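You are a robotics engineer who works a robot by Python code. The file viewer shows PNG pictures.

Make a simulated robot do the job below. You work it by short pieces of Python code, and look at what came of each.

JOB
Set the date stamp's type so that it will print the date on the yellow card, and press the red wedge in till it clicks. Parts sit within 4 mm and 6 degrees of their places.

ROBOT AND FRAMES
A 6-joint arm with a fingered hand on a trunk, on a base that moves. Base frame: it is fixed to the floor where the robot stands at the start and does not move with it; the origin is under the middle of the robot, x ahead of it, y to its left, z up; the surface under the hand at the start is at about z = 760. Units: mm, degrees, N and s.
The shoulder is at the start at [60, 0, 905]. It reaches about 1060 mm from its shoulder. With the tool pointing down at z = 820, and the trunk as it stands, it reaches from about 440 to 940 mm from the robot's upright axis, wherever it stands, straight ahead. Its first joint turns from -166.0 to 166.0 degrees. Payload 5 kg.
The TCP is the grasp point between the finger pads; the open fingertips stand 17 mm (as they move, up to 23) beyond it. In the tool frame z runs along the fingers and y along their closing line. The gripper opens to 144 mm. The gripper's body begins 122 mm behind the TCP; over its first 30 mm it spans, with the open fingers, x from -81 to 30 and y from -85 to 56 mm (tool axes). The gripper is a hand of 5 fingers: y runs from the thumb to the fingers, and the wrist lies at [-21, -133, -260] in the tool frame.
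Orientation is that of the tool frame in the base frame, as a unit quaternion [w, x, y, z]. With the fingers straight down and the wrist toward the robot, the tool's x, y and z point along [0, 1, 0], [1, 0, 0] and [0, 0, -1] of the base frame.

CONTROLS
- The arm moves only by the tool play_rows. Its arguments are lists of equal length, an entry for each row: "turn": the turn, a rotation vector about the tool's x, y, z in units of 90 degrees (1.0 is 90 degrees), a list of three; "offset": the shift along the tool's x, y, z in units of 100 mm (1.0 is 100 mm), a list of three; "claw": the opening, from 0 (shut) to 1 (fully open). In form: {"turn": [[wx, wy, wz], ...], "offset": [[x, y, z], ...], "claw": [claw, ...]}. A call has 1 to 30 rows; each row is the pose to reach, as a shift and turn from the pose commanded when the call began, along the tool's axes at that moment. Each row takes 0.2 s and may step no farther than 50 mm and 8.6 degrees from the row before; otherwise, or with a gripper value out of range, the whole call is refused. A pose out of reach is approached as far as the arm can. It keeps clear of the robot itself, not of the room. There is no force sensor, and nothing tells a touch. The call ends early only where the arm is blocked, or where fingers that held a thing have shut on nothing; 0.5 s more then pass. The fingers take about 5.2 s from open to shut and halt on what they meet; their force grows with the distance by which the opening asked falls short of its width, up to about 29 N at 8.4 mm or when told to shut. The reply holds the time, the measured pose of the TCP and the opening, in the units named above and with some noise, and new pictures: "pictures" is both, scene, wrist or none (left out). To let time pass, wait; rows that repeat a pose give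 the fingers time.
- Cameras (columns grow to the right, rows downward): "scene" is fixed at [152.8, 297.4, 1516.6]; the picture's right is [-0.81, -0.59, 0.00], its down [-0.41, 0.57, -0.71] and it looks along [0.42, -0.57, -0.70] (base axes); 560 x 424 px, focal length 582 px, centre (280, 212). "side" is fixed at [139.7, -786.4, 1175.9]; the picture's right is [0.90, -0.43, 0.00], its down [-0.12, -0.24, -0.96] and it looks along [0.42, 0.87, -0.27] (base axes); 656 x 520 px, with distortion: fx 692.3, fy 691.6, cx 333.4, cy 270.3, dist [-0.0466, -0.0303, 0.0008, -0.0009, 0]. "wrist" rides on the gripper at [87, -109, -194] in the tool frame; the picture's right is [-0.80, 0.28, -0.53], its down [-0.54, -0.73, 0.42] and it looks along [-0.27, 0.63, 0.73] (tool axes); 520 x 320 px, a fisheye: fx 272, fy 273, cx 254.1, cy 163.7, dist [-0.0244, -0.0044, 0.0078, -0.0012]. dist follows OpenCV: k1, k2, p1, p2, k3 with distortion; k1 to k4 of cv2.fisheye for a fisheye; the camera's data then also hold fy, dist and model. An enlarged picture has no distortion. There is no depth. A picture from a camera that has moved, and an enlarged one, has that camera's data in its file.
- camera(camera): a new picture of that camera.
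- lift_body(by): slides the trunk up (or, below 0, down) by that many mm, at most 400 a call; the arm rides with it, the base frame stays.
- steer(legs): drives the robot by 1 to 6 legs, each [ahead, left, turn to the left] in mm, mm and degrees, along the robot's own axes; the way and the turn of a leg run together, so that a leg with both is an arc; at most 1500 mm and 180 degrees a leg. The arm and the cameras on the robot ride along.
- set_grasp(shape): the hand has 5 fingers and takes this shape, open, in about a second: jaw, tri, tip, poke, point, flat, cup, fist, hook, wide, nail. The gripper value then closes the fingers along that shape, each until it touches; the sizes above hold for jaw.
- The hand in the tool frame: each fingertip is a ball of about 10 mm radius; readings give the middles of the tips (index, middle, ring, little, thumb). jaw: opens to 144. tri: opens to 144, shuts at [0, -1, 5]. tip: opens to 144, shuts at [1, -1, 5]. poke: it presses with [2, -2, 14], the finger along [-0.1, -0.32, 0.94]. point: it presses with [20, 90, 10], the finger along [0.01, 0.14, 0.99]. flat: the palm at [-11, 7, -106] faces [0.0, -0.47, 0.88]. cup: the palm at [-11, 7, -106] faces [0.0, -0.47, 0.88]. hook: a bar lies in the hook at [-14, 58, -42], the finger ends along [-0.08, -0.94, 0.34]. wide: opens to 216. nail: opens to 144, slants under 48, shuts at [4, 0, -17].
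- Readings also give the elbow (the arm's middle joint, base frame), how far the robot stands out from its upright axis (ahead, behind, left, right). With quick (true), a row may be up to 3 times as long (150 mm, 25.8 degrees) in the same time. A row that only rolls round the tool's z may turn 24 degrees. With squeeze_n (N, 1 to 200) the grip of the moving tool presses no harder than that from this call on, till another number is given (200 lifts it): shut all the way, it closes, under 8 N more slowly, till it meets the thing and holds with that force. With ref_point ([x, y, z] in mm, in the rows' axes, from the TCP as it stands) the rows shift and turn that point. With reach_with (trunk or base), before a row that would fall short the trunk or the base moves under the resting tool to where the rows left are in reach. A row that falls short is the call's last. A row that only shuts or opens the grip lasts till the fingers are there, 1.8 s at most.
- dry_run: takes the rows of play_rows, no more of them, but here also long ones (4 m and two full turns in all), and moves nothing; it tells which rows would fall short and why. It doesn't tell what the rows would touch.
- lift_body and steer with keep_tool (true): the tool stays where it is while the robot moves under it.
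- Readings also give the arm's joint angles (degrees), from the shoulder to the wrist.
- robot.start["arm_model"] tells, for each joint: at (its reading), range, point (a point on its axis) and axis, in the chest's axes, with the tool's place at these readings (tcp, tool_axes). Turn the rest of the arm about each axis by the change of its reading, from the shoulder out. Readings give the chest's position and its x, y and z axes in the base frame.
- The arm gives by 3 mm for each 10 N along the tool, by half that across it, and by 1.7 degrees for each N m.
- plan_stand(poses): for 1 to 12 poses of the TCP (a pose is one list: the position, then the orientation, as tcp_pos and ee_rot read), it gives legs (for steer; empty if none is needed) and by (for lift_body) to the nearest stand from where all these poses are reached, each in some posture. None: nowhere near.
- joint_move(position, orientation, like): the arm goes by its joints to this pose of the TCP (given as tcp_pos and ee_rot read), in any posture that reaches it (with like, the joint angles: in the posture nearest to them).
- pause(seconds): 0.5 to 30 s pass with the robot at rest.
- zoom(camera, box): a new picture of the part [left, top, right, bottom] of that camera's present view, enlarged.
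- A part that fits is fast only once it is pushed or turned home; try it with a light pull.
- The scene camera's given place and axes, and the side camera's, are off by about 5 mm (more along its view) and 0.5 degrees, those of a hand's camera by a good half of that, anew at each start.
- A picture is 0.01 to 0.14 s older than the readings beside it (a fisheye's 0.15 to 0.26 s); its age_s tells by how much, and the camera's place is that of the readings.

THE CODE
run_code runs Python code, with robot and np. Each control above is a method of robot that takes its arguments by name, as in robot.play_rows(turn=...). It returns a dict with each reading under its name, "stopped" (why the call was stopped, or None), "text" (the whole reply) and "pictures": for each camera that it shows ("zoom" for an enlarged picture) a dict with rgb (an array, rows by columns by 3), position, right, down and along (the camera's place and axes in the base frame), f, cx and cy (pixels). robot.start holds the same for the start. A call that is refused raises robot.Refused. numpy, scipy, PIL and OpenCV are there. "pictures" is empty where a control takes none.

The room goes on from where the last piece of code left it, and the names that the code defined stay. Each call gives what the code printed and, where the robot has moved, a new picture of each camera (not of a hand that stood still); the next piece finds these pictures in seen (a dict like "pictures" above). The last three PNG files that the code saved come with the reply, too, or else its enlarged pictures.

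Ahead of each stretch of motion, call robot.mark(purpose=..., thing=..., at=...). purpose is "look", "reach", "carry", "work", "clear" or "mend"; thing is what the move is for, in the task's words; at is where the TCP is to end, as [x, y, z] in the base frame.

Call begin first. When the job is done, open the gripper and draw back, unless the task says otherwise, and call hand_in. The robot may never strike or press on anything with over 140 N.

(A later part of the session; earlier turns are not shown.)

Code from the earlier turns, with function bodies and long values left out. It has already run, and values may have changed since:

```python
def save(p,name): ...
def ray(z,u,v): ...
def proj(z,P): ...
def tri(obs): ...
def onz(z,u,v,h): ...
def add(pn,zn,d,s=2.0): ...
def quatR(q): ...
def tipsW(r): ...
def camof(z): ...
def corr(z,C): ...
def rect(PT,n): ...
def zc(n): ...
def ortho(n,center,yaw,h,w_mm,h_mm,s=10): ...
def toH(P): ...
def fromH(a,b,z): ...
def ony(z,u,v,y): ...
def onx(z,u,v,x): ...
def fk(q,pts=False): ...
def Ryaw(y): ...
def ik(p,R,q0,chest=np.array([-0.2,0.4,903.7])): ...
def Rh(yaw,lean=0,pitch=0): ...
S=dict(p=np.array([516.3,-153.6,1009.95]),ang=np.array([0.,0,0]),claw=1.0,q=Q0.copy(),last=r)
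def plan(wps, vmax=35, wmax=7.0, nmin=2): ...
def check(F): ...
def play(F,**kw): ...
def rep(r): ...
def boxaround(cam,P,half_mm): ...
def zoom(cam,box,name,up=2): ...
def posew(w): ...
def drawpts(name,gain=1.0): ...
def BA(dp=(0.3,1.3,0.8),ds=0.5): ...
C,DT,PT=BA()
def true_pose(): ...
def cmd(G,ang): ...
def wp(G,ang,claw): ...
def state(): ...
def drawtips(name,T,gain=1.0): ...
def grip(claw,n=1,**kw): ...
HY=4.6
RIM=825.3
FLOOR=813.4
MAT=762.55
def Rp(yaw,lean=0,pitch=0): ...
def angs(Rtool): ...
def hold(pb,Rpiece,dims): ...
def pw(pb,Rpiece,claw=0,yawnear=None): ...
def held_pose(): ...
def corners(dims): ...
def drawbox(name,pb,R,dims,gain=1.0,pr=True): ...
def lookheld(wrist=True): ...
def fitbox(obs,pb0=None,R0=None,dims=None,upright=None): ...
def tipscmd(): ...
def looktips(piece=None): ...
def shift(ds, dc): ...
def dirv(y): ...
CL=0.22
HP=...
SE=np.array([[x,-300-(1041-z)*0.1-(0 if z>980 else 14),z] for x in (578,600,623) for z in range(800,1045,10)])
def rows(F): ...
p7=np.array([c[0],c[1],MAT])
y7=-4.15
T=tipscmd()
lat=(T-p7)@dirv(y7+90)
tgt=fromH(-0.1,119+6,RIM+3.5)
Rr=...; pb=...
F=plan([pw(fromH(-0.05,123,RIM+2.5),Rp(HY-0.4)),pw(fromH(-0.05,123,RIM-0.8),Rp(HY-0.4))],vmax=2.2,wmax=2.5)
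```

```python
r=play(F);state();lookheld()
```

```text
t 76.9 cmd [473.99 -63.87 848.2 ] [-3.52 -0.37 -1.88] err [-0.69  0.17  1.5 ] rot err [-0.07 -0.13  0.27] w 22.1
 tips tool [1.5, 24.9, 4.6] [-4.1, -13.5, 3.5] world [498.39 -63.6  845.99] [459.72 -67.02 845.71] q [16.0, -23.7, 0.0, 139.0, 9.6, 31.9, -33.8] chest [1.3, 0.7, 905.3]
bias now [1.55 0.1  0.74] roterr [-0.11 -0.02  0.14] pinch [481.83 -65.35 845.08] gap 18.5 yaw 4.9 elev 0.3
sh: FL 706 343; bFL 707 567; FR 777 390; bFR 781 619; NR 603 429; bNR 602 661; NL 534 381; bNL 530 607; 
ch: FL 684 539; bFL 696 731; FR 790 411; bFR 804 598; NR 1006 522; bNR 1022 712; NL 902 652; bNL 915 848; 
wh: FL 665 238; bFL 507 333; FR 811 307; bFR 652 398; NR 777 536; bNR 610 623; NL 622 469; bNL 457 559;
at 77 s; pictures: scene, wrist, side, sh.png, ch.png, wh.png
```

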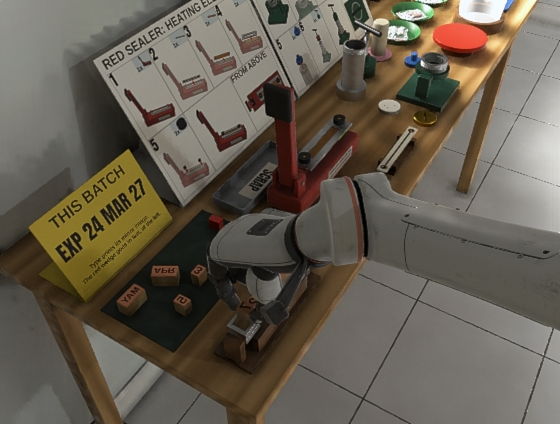

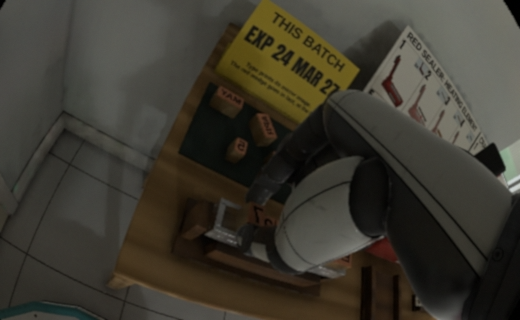

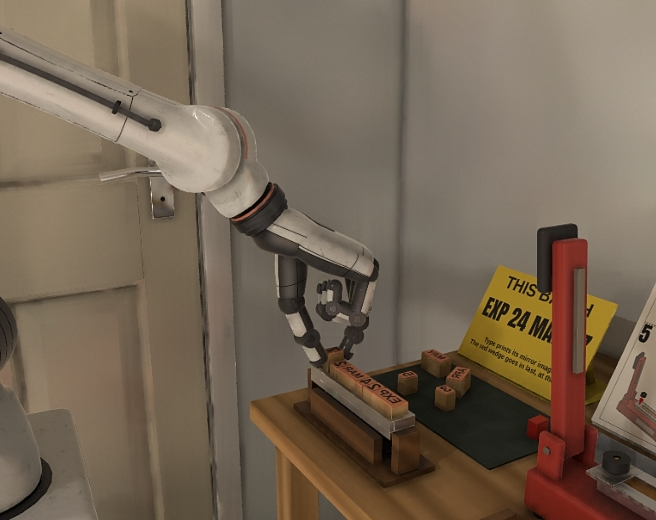

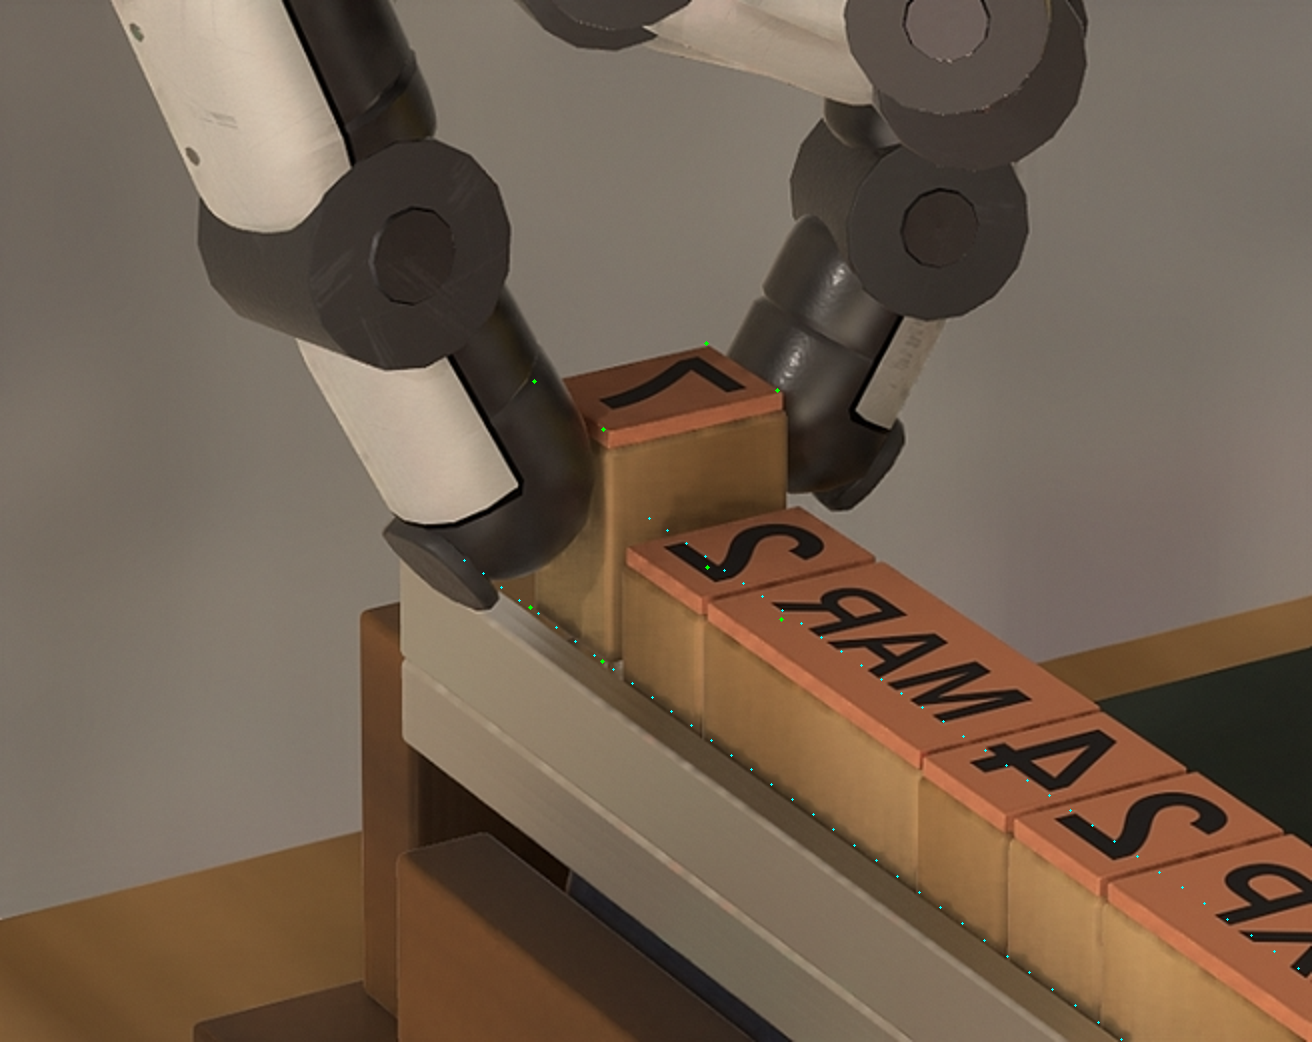

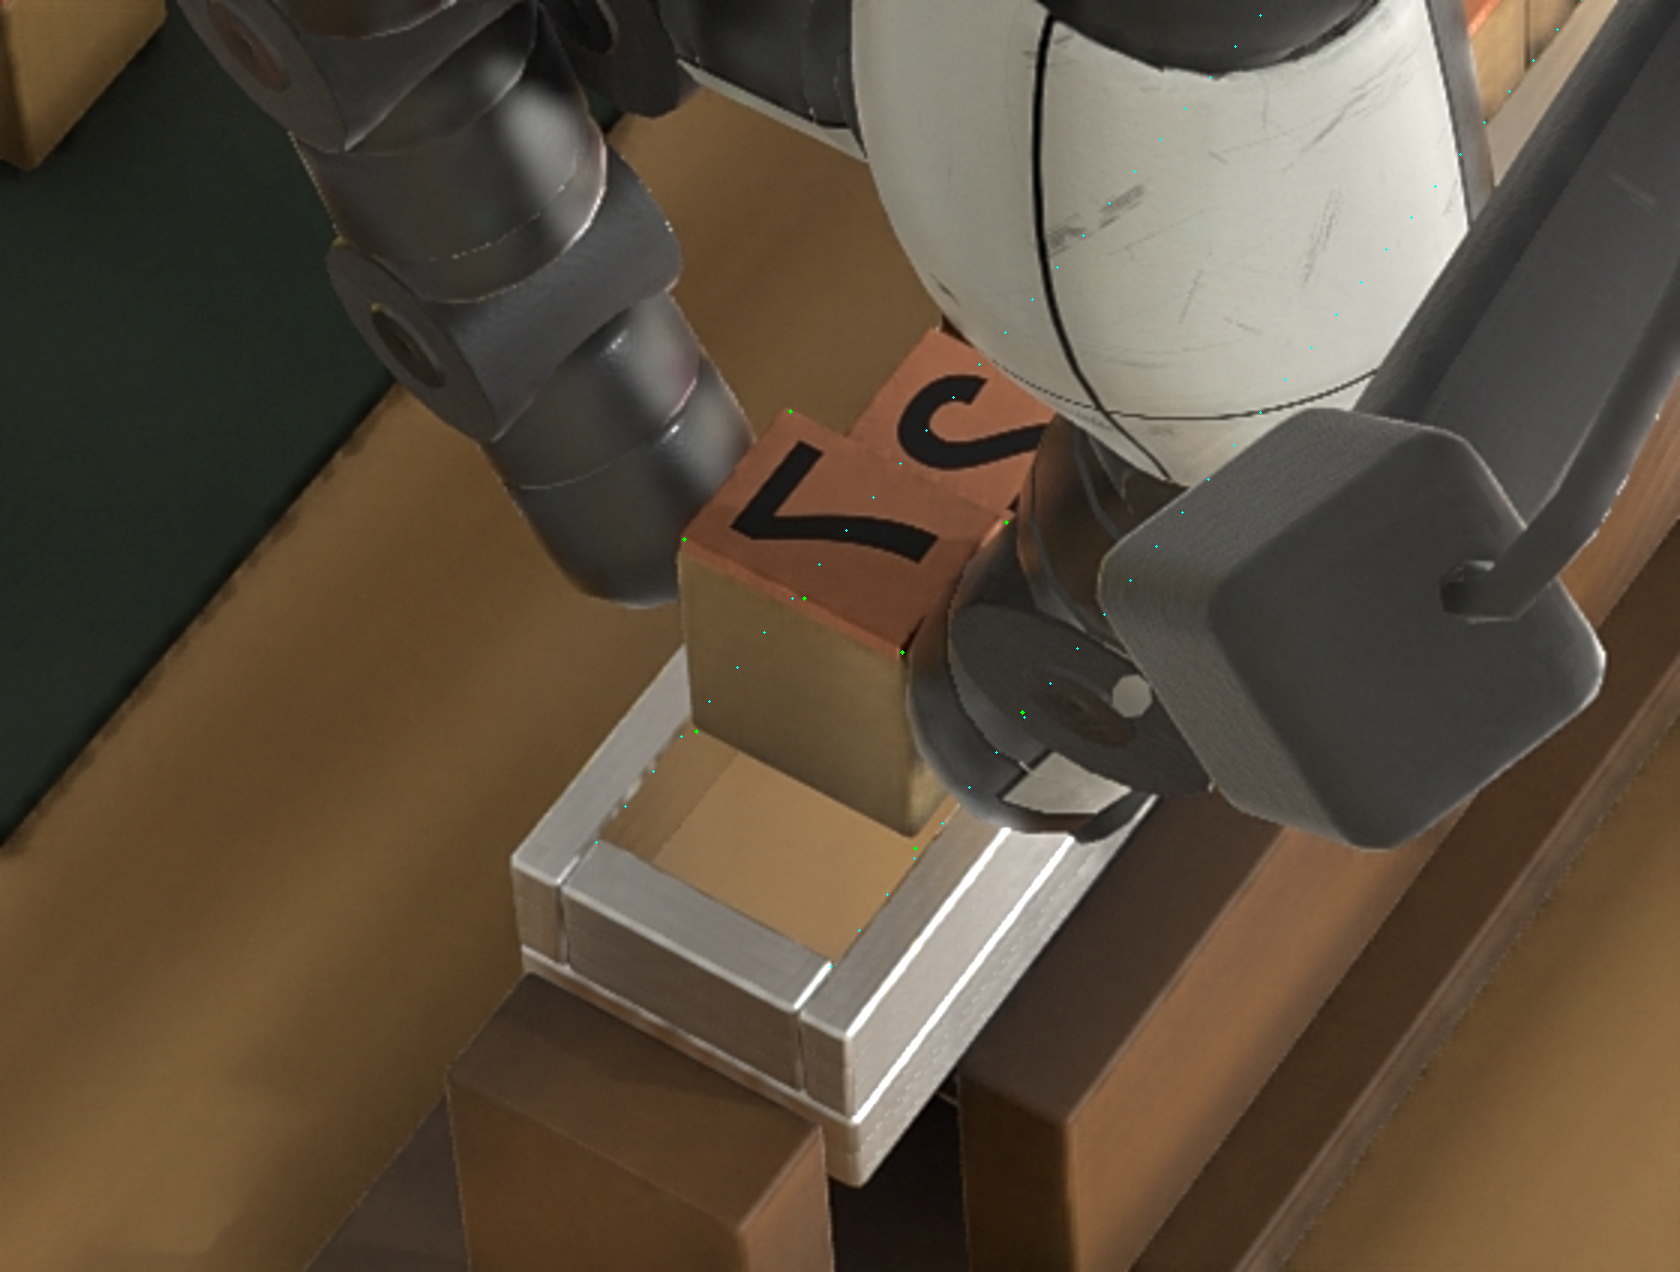

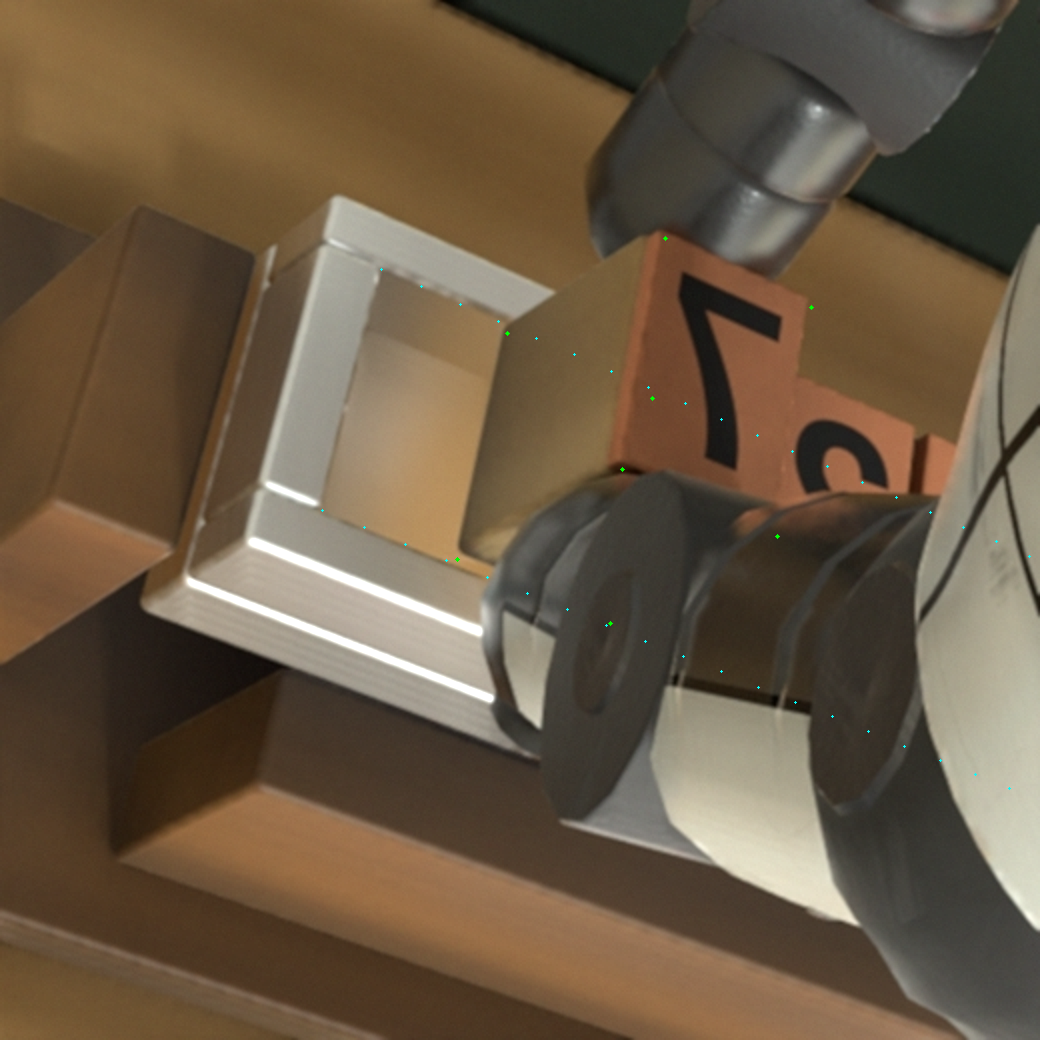

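```python
pb,Rr=fitbox(dict(sh=dict(FL=(709,346),FR=(782,392),NR=(608,431),bNR=(608,662)),ch=dict(FL=(683,536),FR=(788,408),NL=(901,647),bFL=(693,724),bNL=(911,838)),wh=dict(FL=(662,231),FR=(808,299),NL=(622,461),bFL=(506,326),bNL=(459,550))))
hold(pb,Rr,(22,16,26))
F=plan([pw(fromH(-0.05,122.5,RIM-2),Rp(HY)),pw(fromH(-0.05,122.2,FLOOR+4),Rp(HY)),pw(fromH(-0.05,118.3,FLOOR+2.0),Rp(HY))],vmax=2.8,wmax=1.2)
r=play(F);state()
pb,R=held_pose()
zoom('side',boxaround('side',pb+[0,0,10],30),'sh');drawbox('sh',pb,R,(22,16,26))
zoom('scene',boxaround('scene',pb+[0,0,10],30),'ch',3);drawbox('ch',pb,R,(22,16,26))
```

```text
rms 0.59 max 2.1 pb [482.38 -67.14 824.42] slot [  0.45 122.63 824.42] rot about a,b,z [-0.13 -0.28 -0.12] wrist off [ 0.65  0.25 -0.68]
 bottom corners [array([ 11.5, 130.6, 824.5]), array([ 11.4, 114.6, 824.5]), array([-10.6, 114.7, 824.4]), array([-10.5, 130.7, 824.3])]
t 78.5 cmd [473.95 -68.29 839.23] [-3.4  -0.45 -1.59] err [-0.45  0.59  0.27] rot err [-0.    0.06  0.07] w 22.1
 tips tool [1.5, 24.9, 4.6] [-4.2, -12.5, 3.0] world [498.56 -67.62 835.58] [460.86 -71.15 836.13] q [17.1, -22.5, 0.0, 139.4, 12.4, 31.0, -36.7] chest [1.4, 0.6, 905.3]
bias now [ 0.78  1.16 -1.16] roterr [ 0.15 -0.05 -0.02] pinch [481.5  -68.77 834.42] gap 17.6 yaw 5.3 elev -0.7
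sh: FL 716 344; bFL 717 567; FR 789 392; bFR 792 620; NR 615 432; bNR 614 664; NL 544 383; bNL 541 609; 
ch: FL 688 532; bFL 699 722; FR 791 405; bFR 804 589; NR 1007 513; bNR 1021 701; NL 905 643; bNL 917 836;
at 79 s; pictures: scene, wrist, side, sh.png, ch.png
```

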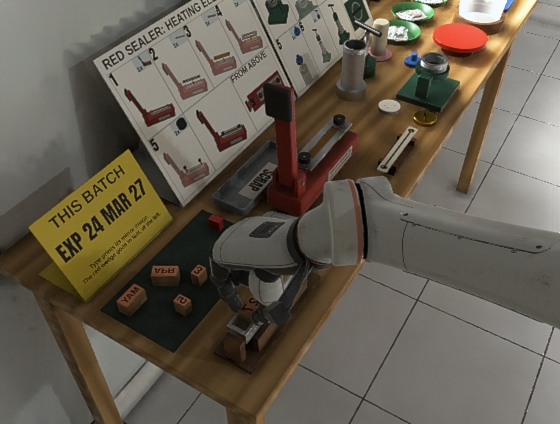

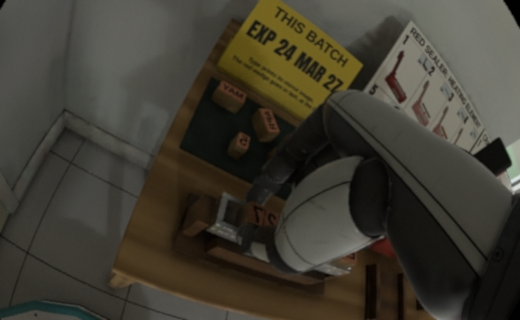

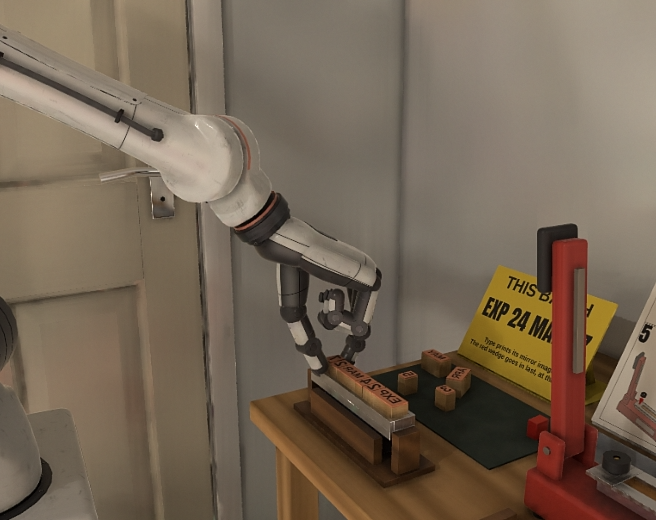

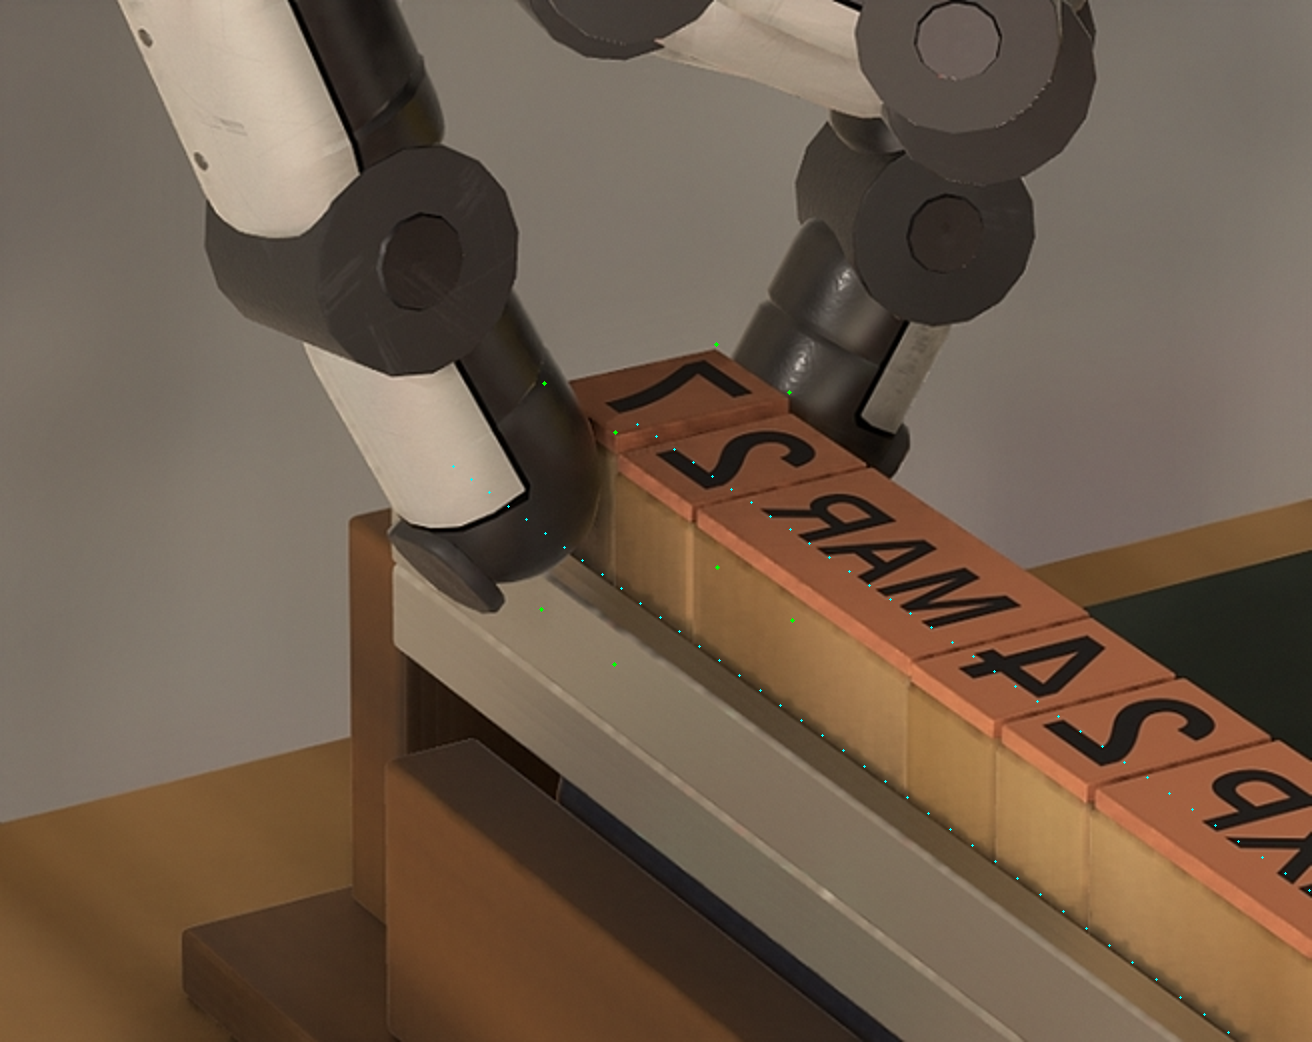

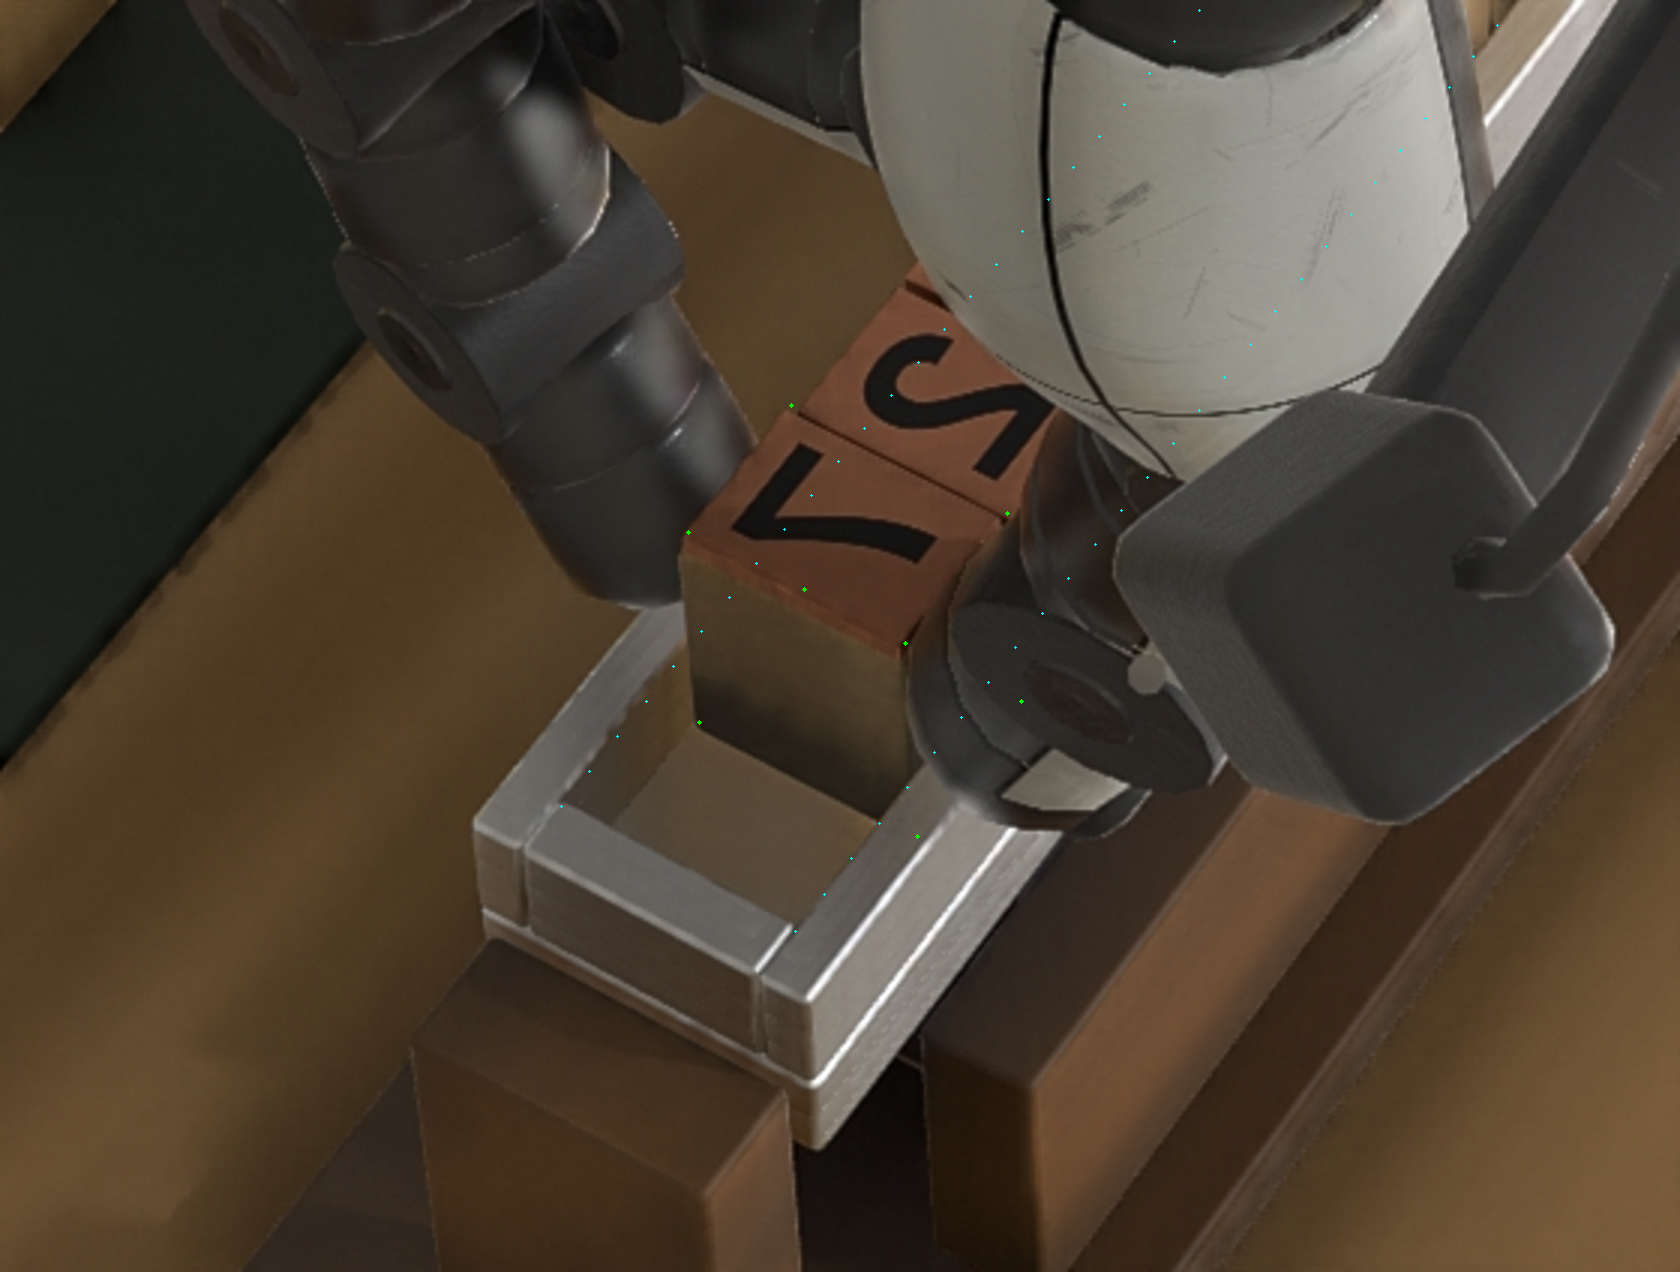

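```python
robot.mark(purpose='clear',thing='type 7',at=(S['p']+[0,0,25]).round(1).tolist())
r=grip(0.25);p,R,T=state()
al=toH(tipscmd())[:,0];print('tips across slot',al)
c=rect(PT,'W')[0];pW=np.array([c[0],c[1],MAT]);yW=8.75;A=[yW-3,6,-2.0]
zoom('side',boxaround('side',pb+[0,0,10],30),'sh');drawbox('sh',fromH(0,118.7,FLOOR),Rp(HY),(22,16,26))
zoom('side',boxaround('side',pW+[0,0,10],30),'sm');drawbox('sm',pW,Rp(yW),(22,14,22))
```

```text
t 80.0 cmd [473.95 -68.29 839.23] [-3.4  -0.45 -1.59] err [-0.45  0.59  0.17] rot err [ 0.07 -0.18 -0.  ] w 39.5
 tips tool [-0.4, 28.4, 5.5] [-0.8, -28.8, 3.4] world [501.98 -69.75 834.77] [444.82 -66.76 835.11] q [17.1, -22.5, 0.0, 139.4, 12.4, 31.0, -36.6] chest [1.3, 0.6, 905.2]
bias now [ 0.74  1.19 -1.25] roterr [ 0.15 -0.06 -0.06] pinch [475.13 -67.68 833.51] gap 36.9 yaw -3.0 elev -0.5
tips across slot [ 21.14 -35.6 ]
sh: FL 715 360; bFL 715 582; FR 787 409; bFR 790 636; NR 613 449; bNR 613 680; NL 543 399; bNL 540 625; 
sm: FL 665 350; bFL 648 538; FR 771 402; bFR 752 592; NR 631 460; bNR 613 652; NL 525 406; bNL 509 597;
at 80 s; pictures: scene, wrist, side, sh.png, sm.png
```

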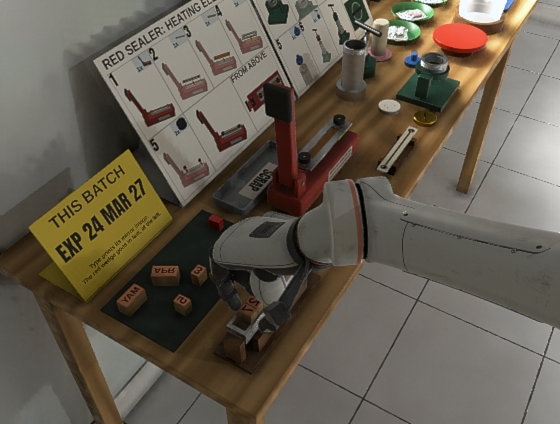

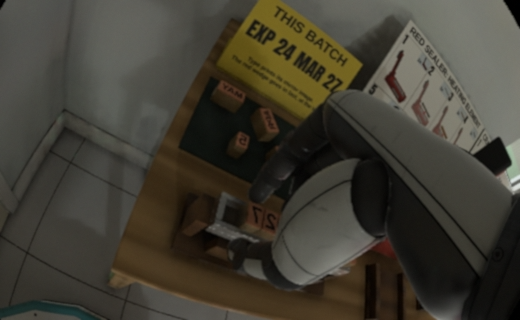

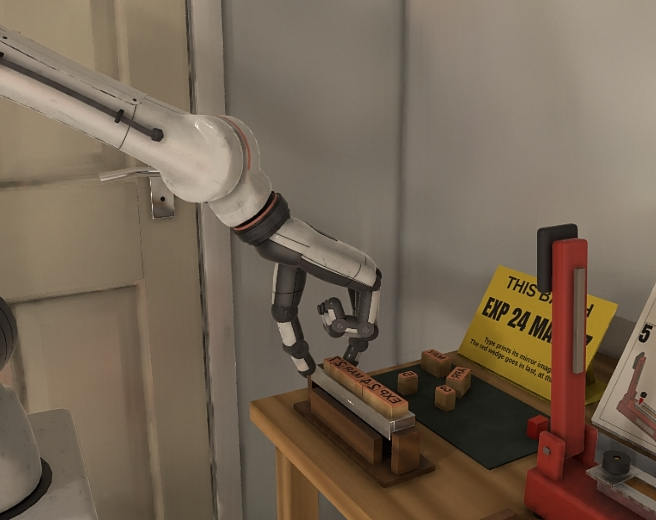

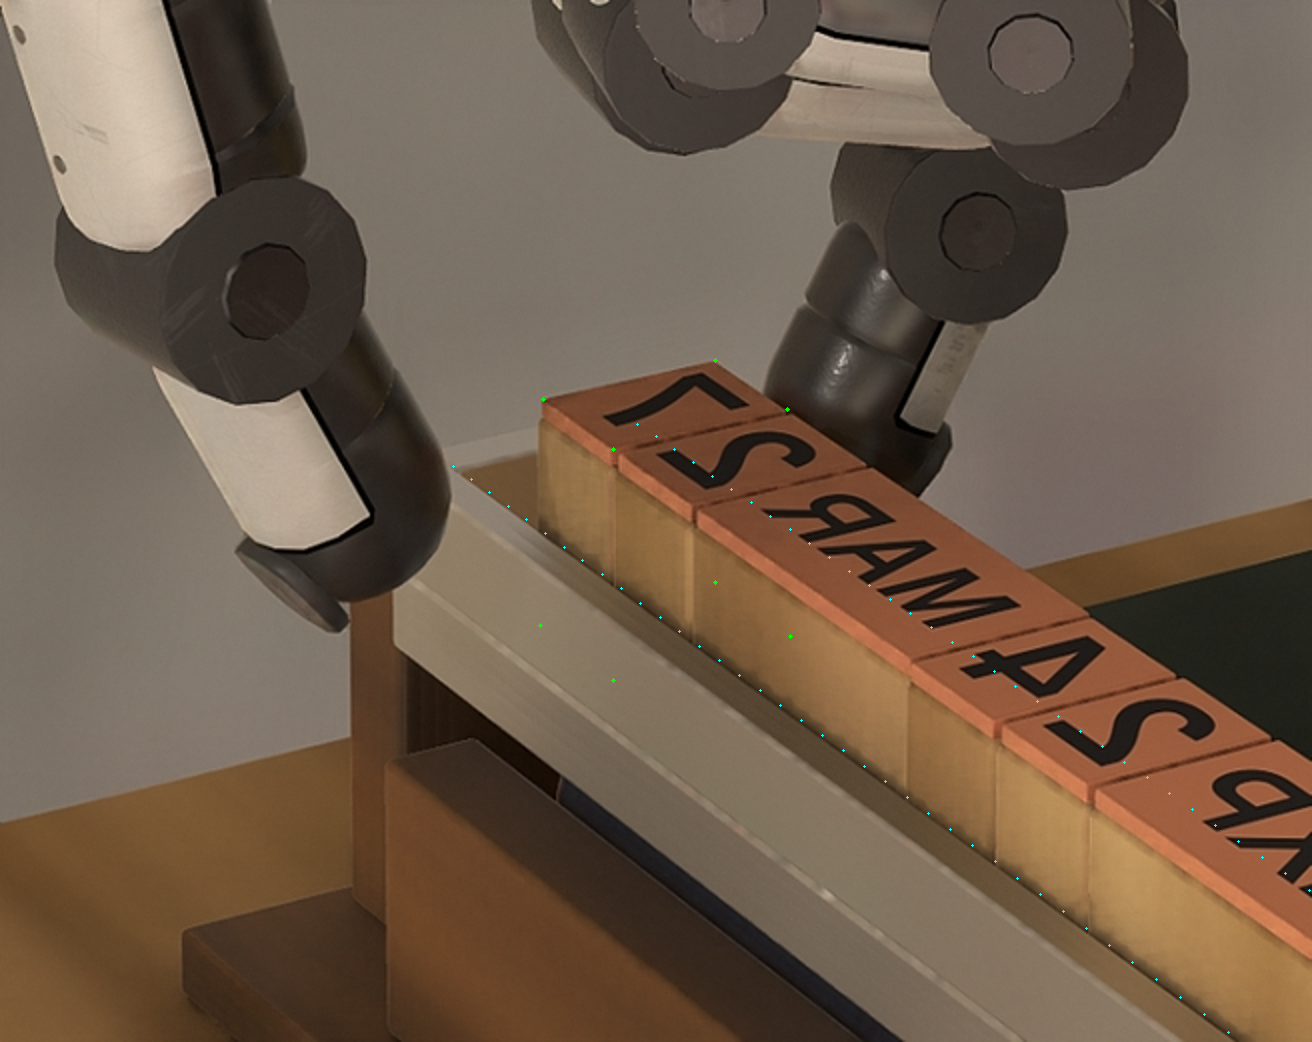

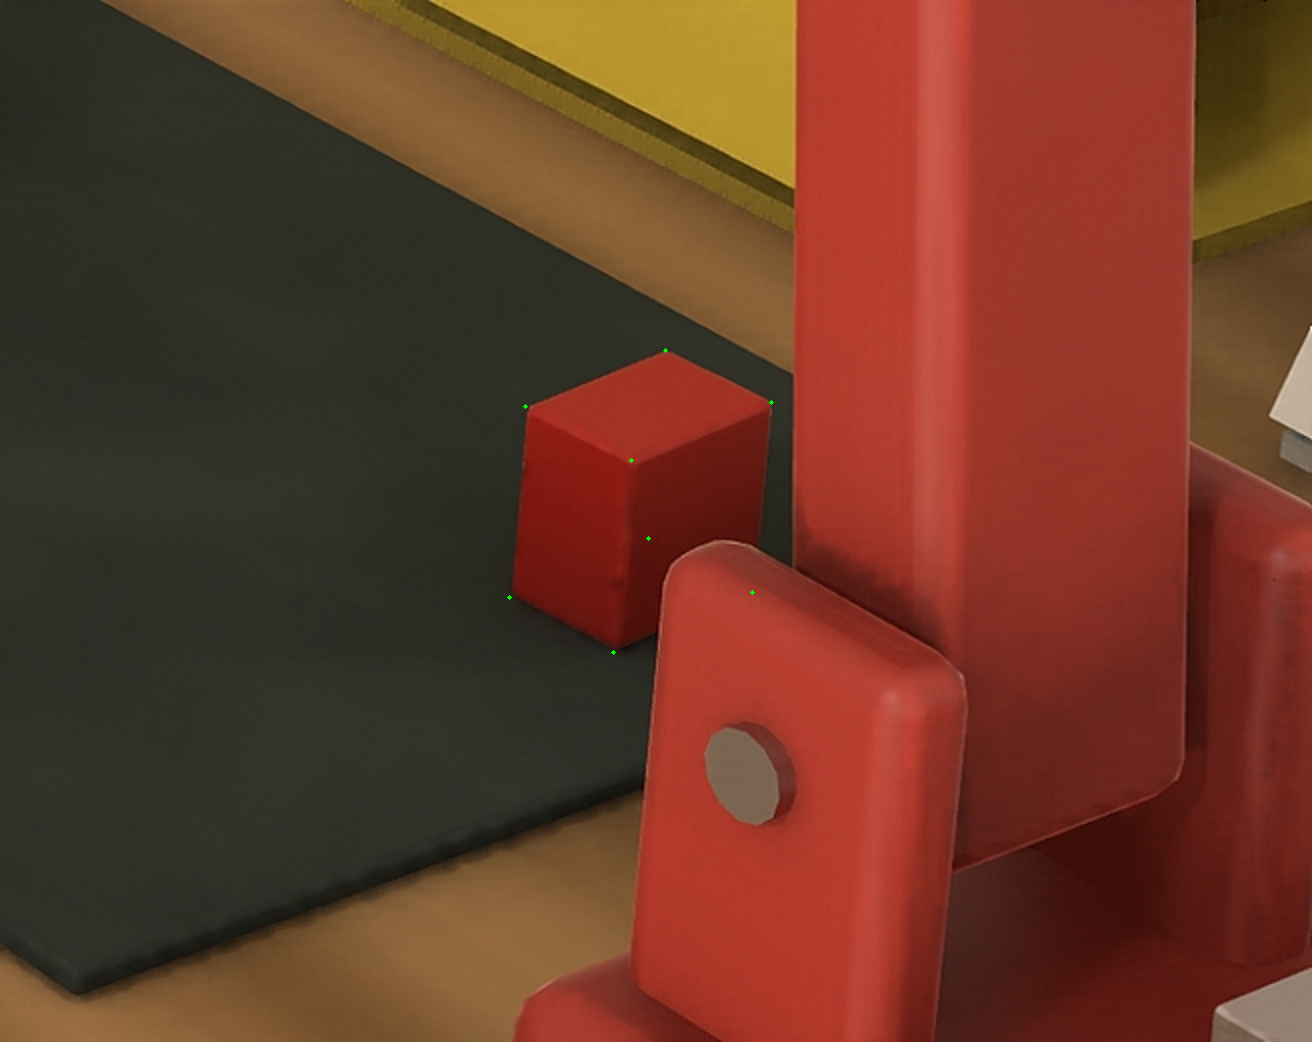

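```python
CL=0.25;BIAS=np.array([1.5,-0.7,-0.2]);GP=np.array([0.8,0.2,4.6])
robot.mark(purpose='reach',thing='red wedge',at=cmd([pW[0],pW[1],780],A).round(1).tolist())
F=plan([(S['p']+[4,0,6],S['ang'],CL),(S['p']+[6,0,25],S['ang'],CL),wp([580,-145,862],[2,4,-2],CL),wp([pW[0]-5,pW[1]+4,820],A,CL),wp([pW[0],pW[1],799],A,CL)],vmax=28,wmax=8);F[:,6]=CL
print(F[:,:4].round(0).tolist())
dm=min(np.linalg.norm((f[:3]+HP@Rh(*f[3:6]).T)[:,None]-SE[None],axis=2).min() for f in F);print(dm)
r=play(F);state();looktips('W')
```

```text
[[478.0, -68.0, 845.0, -3.0], [481.0, -69.0, 864.0, -3.0], [503.0, -85.0, 866.0, -2.0], [525.0, -102.0, 866.0, -1.0], [546.0, -119.0, 867.0, 0.0], [567.0, -136.0, 867.0, 1.0], [589.0, -153.0, 866.0, 2.0], [610.0, -170.0, 861.0, 3.0], [631.0, -187.0, 854.0, 4.0], [651.0, -203.0, 844.0, 5.0], [669.0, -217.0, 829.0, 6.0], [676.0, -222.0, 811.0, 6.0], [676.0, -223.0, 804.0, 6.0]]
10.399264389111977
t 83.6 cmd [ 676.4  -222.93  803.85] [ 5.75  6.   -2.  ] err [0.   1.73 2.15] rot err [ 0.05  0.18 -0.13] w 39.8
 tips tool [0.6, 28.5, 4.6] [-0.5, -29.0, 4.4] world [ 704.88 -218.28  802.27] [ 647.78 -224.97  800.76] q [26.0, 18.5, 0.0, 100.6, 24.7, 32.8, -66.7] chest [1.3, -0.4, 904.7]
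bias now [1.26 0.55 1.41] roterr [ 0.07  0.27 -0.21] pinch [ 678.13 -222.74  800.78] gap 37.2 yaw 6.6 elev 1.4
cmd tips [[ 706.39 -220.65  800.01]
 [ 649.31 -227.47  798.32]]
at 84 s; pictures: scene, wrist, side, st.png, ct.png
```

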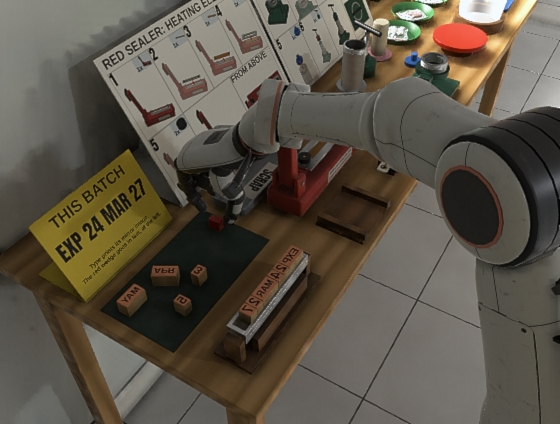

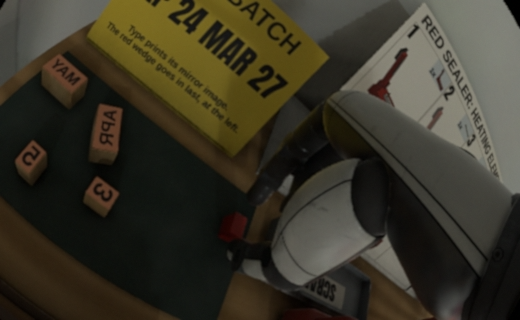

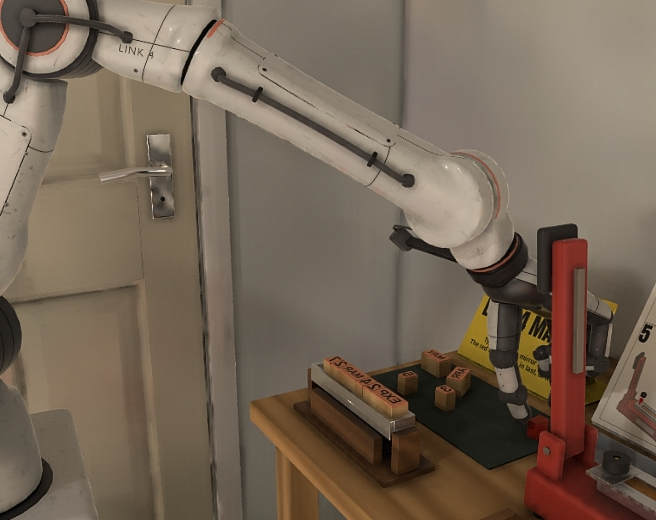

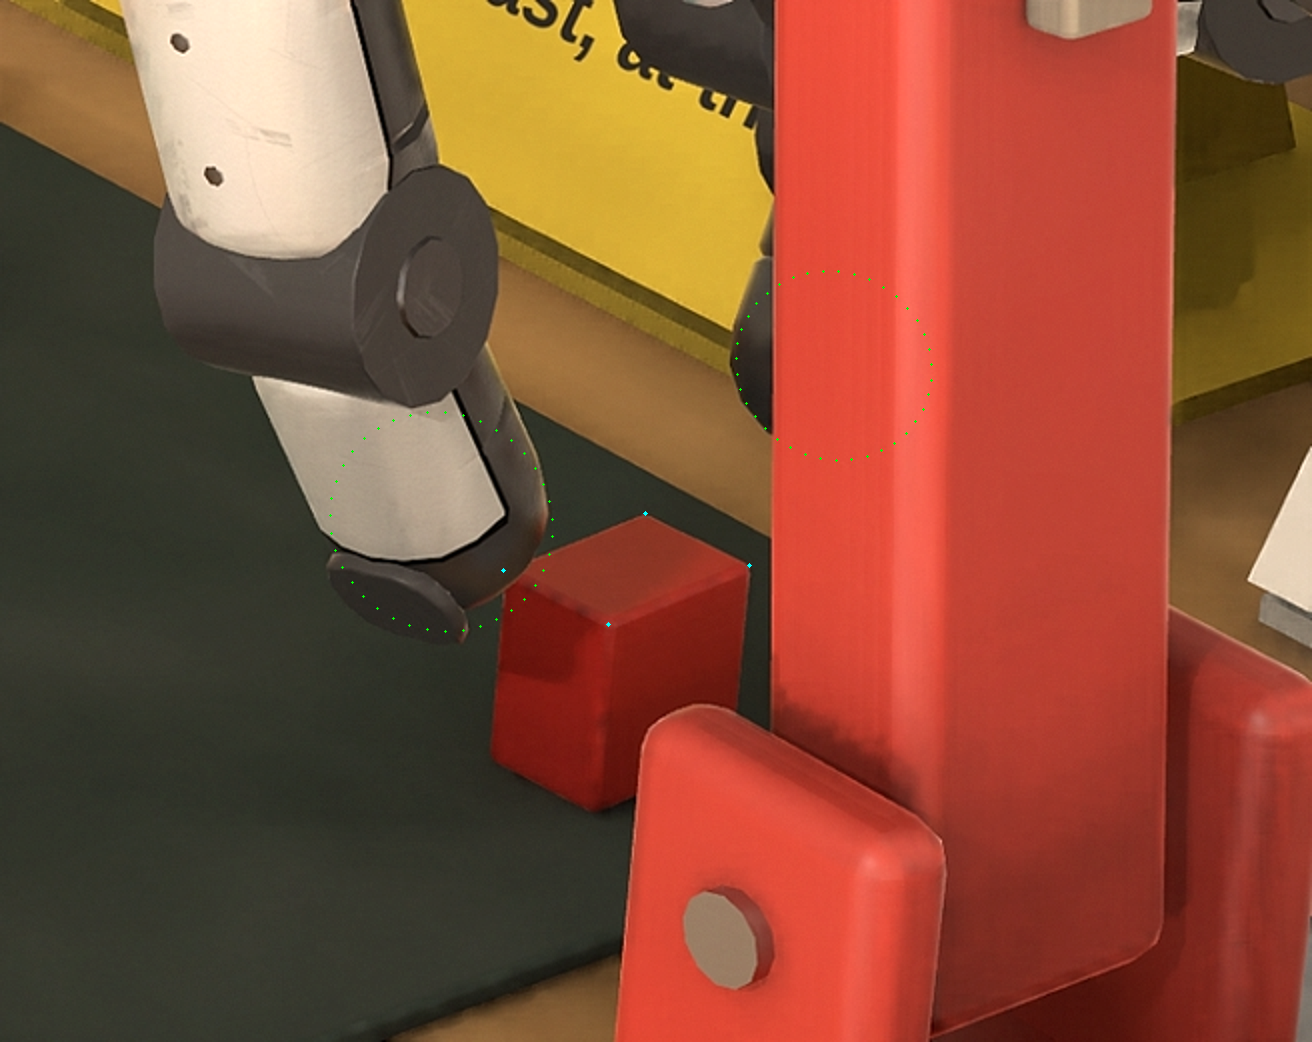

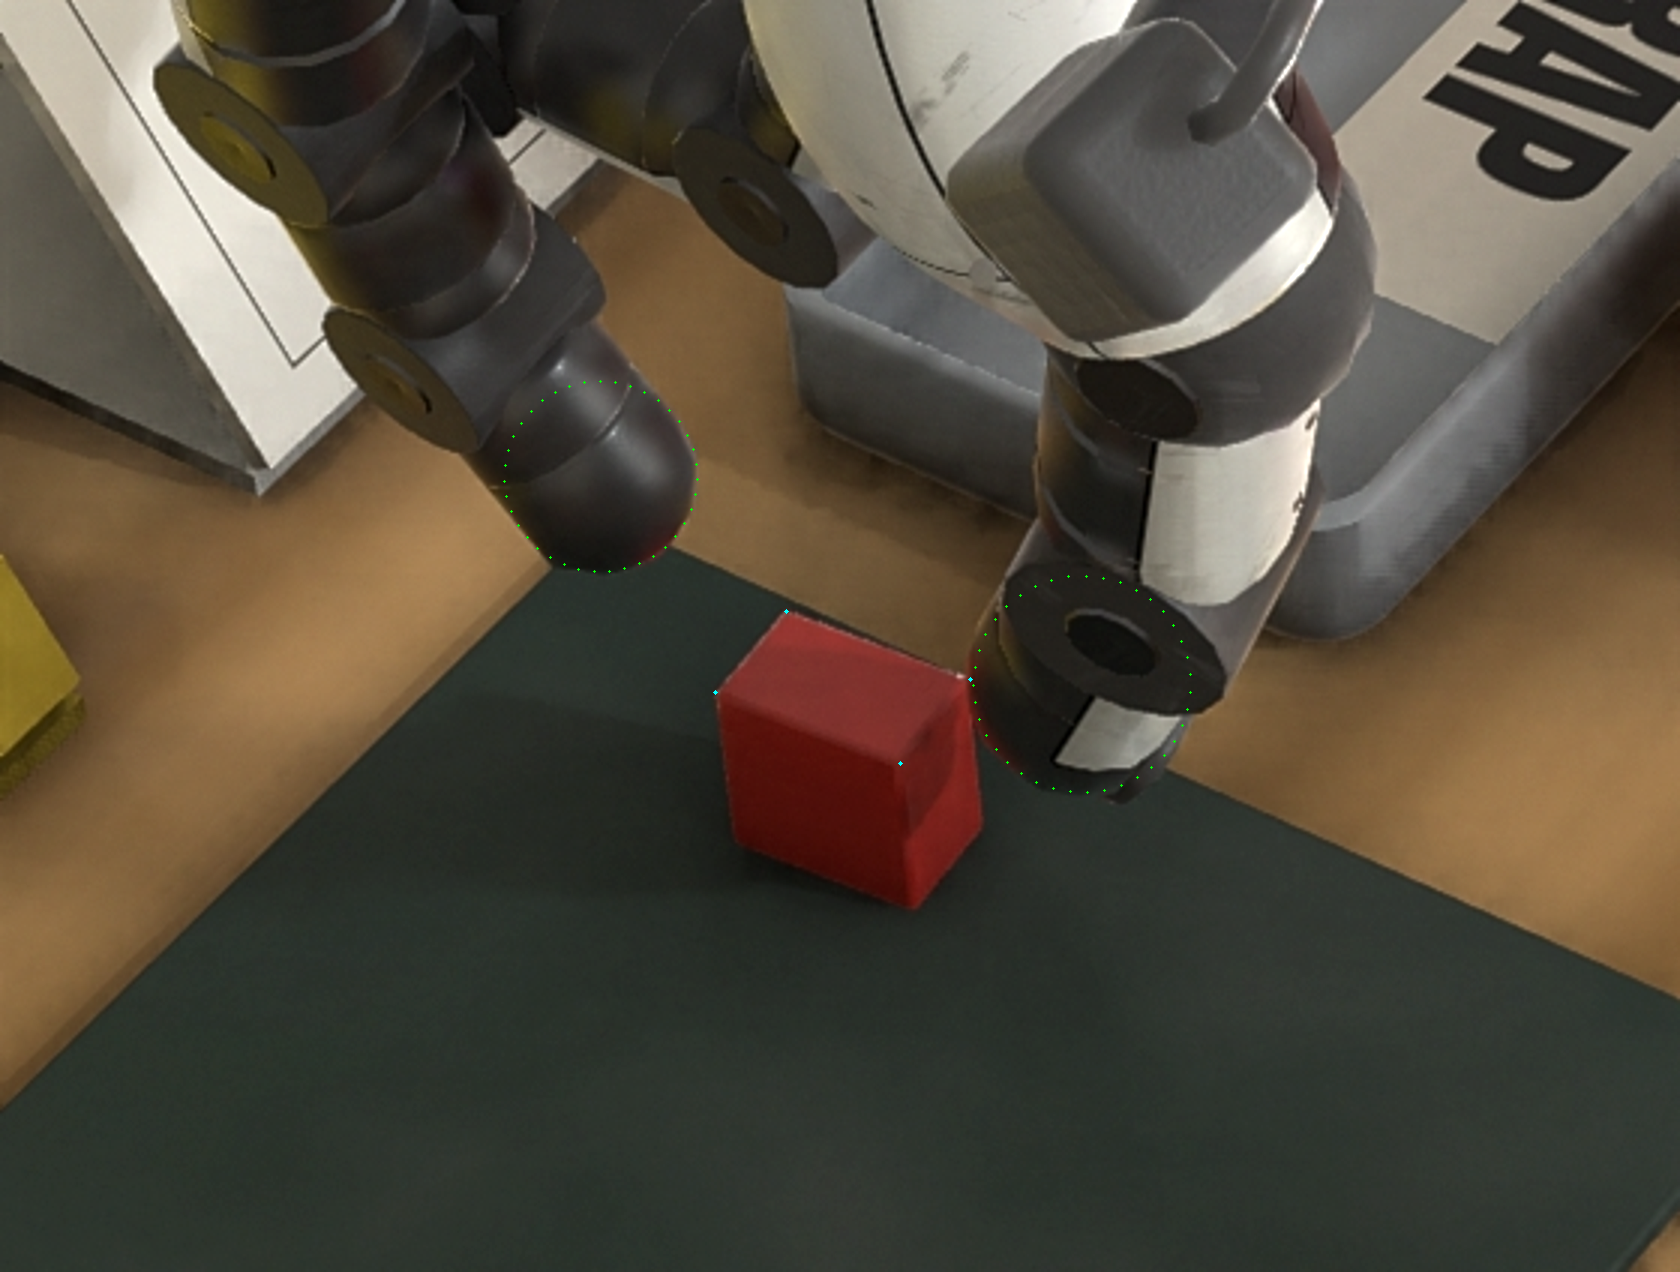

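```python
BIAS=np.array([1.3,0.2,0.7])
F=plan([(S['p']+[-1.0,-0.8,-19.8],S['ang']+[0,1,0],CL)],vmax=8);F[:,6]=CL
r=play(F);T=tipscmd();lat=(T-pW)@dirv(yW+90);print('lateral',lat,'along',(T-pW)@dirv(yW),T[:,2])
if np.abs(lat).max()<3.5:
    r=grip(0,squeeze_n=9);state()
hold(pW,Rp(yW),(22,13.6,22));lookheld()
```

```text
t 84.9 cmd [ 675.4  -223.73  784.05] [ 5.75  7.   -2.  ] err [-0.1  -1.37 -0.25] rot err [ 0.49  0.01 -0.09] w 39.8
 tips tool [0.6, 28.5, 4.6] [-0.5, -29.0, 4.4] world [ 703.8  -222.21  780.18] [ 646.71 -228.92  778.46] q [25.9, 19.6, 0.0, 102.5, 28.9, 29.1, -69.7] chest [1.4, -0.4, 904.6]
lateral [-1.48  0.46] along [ 27.06 -30.4 ] [781.11 779.43]
t 86.8 cmd [ 675.4  -223.73  784.05] [ 5.75  7.   -2.  ] err [-0.1  -1.27 -0.05] rot err [ 0.25 -0.08 -0.09] w 22.8
 tips tool [0.9, 16.9, 4.4] [-0.8, -21.2, 2.8] world [ 692.23 -222.95  780.15] [ 654.43 -228.19  780.54] q [25.9, 19.5, 0.0, 102.5, 28.9, 29.0, -69.7] chest [1.4, -0.4, 904.6]
bias now [1.38 0.25 0.39] roterr [ 0.39 -0.07 -0.08] pinch [ 675.36 -223.97  780.78] gap 17.9 yaw 7.9 elev -0.6
sh: FL 667 351; bFL 649 539; FR 769 401; bFR 751 591; NR 629 459; bNR 612 651; NL 527 407; bNL 511 597; 
ch: FL 717 568; bFL 736 719; FR 787 487; bFR 804 638; NR 968 556; bNR 983 706; NL 900 638; bNL 916 789; 
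wh: FL 637 273; bFL 480 343; FR 754 350; bFR 594 414; NR 698 585; bNR 533 638; NL 572 509; bNL 411 568;
at 87 s; pictures: scene, wrist, side, sh.png, ch.png, wh.png
```

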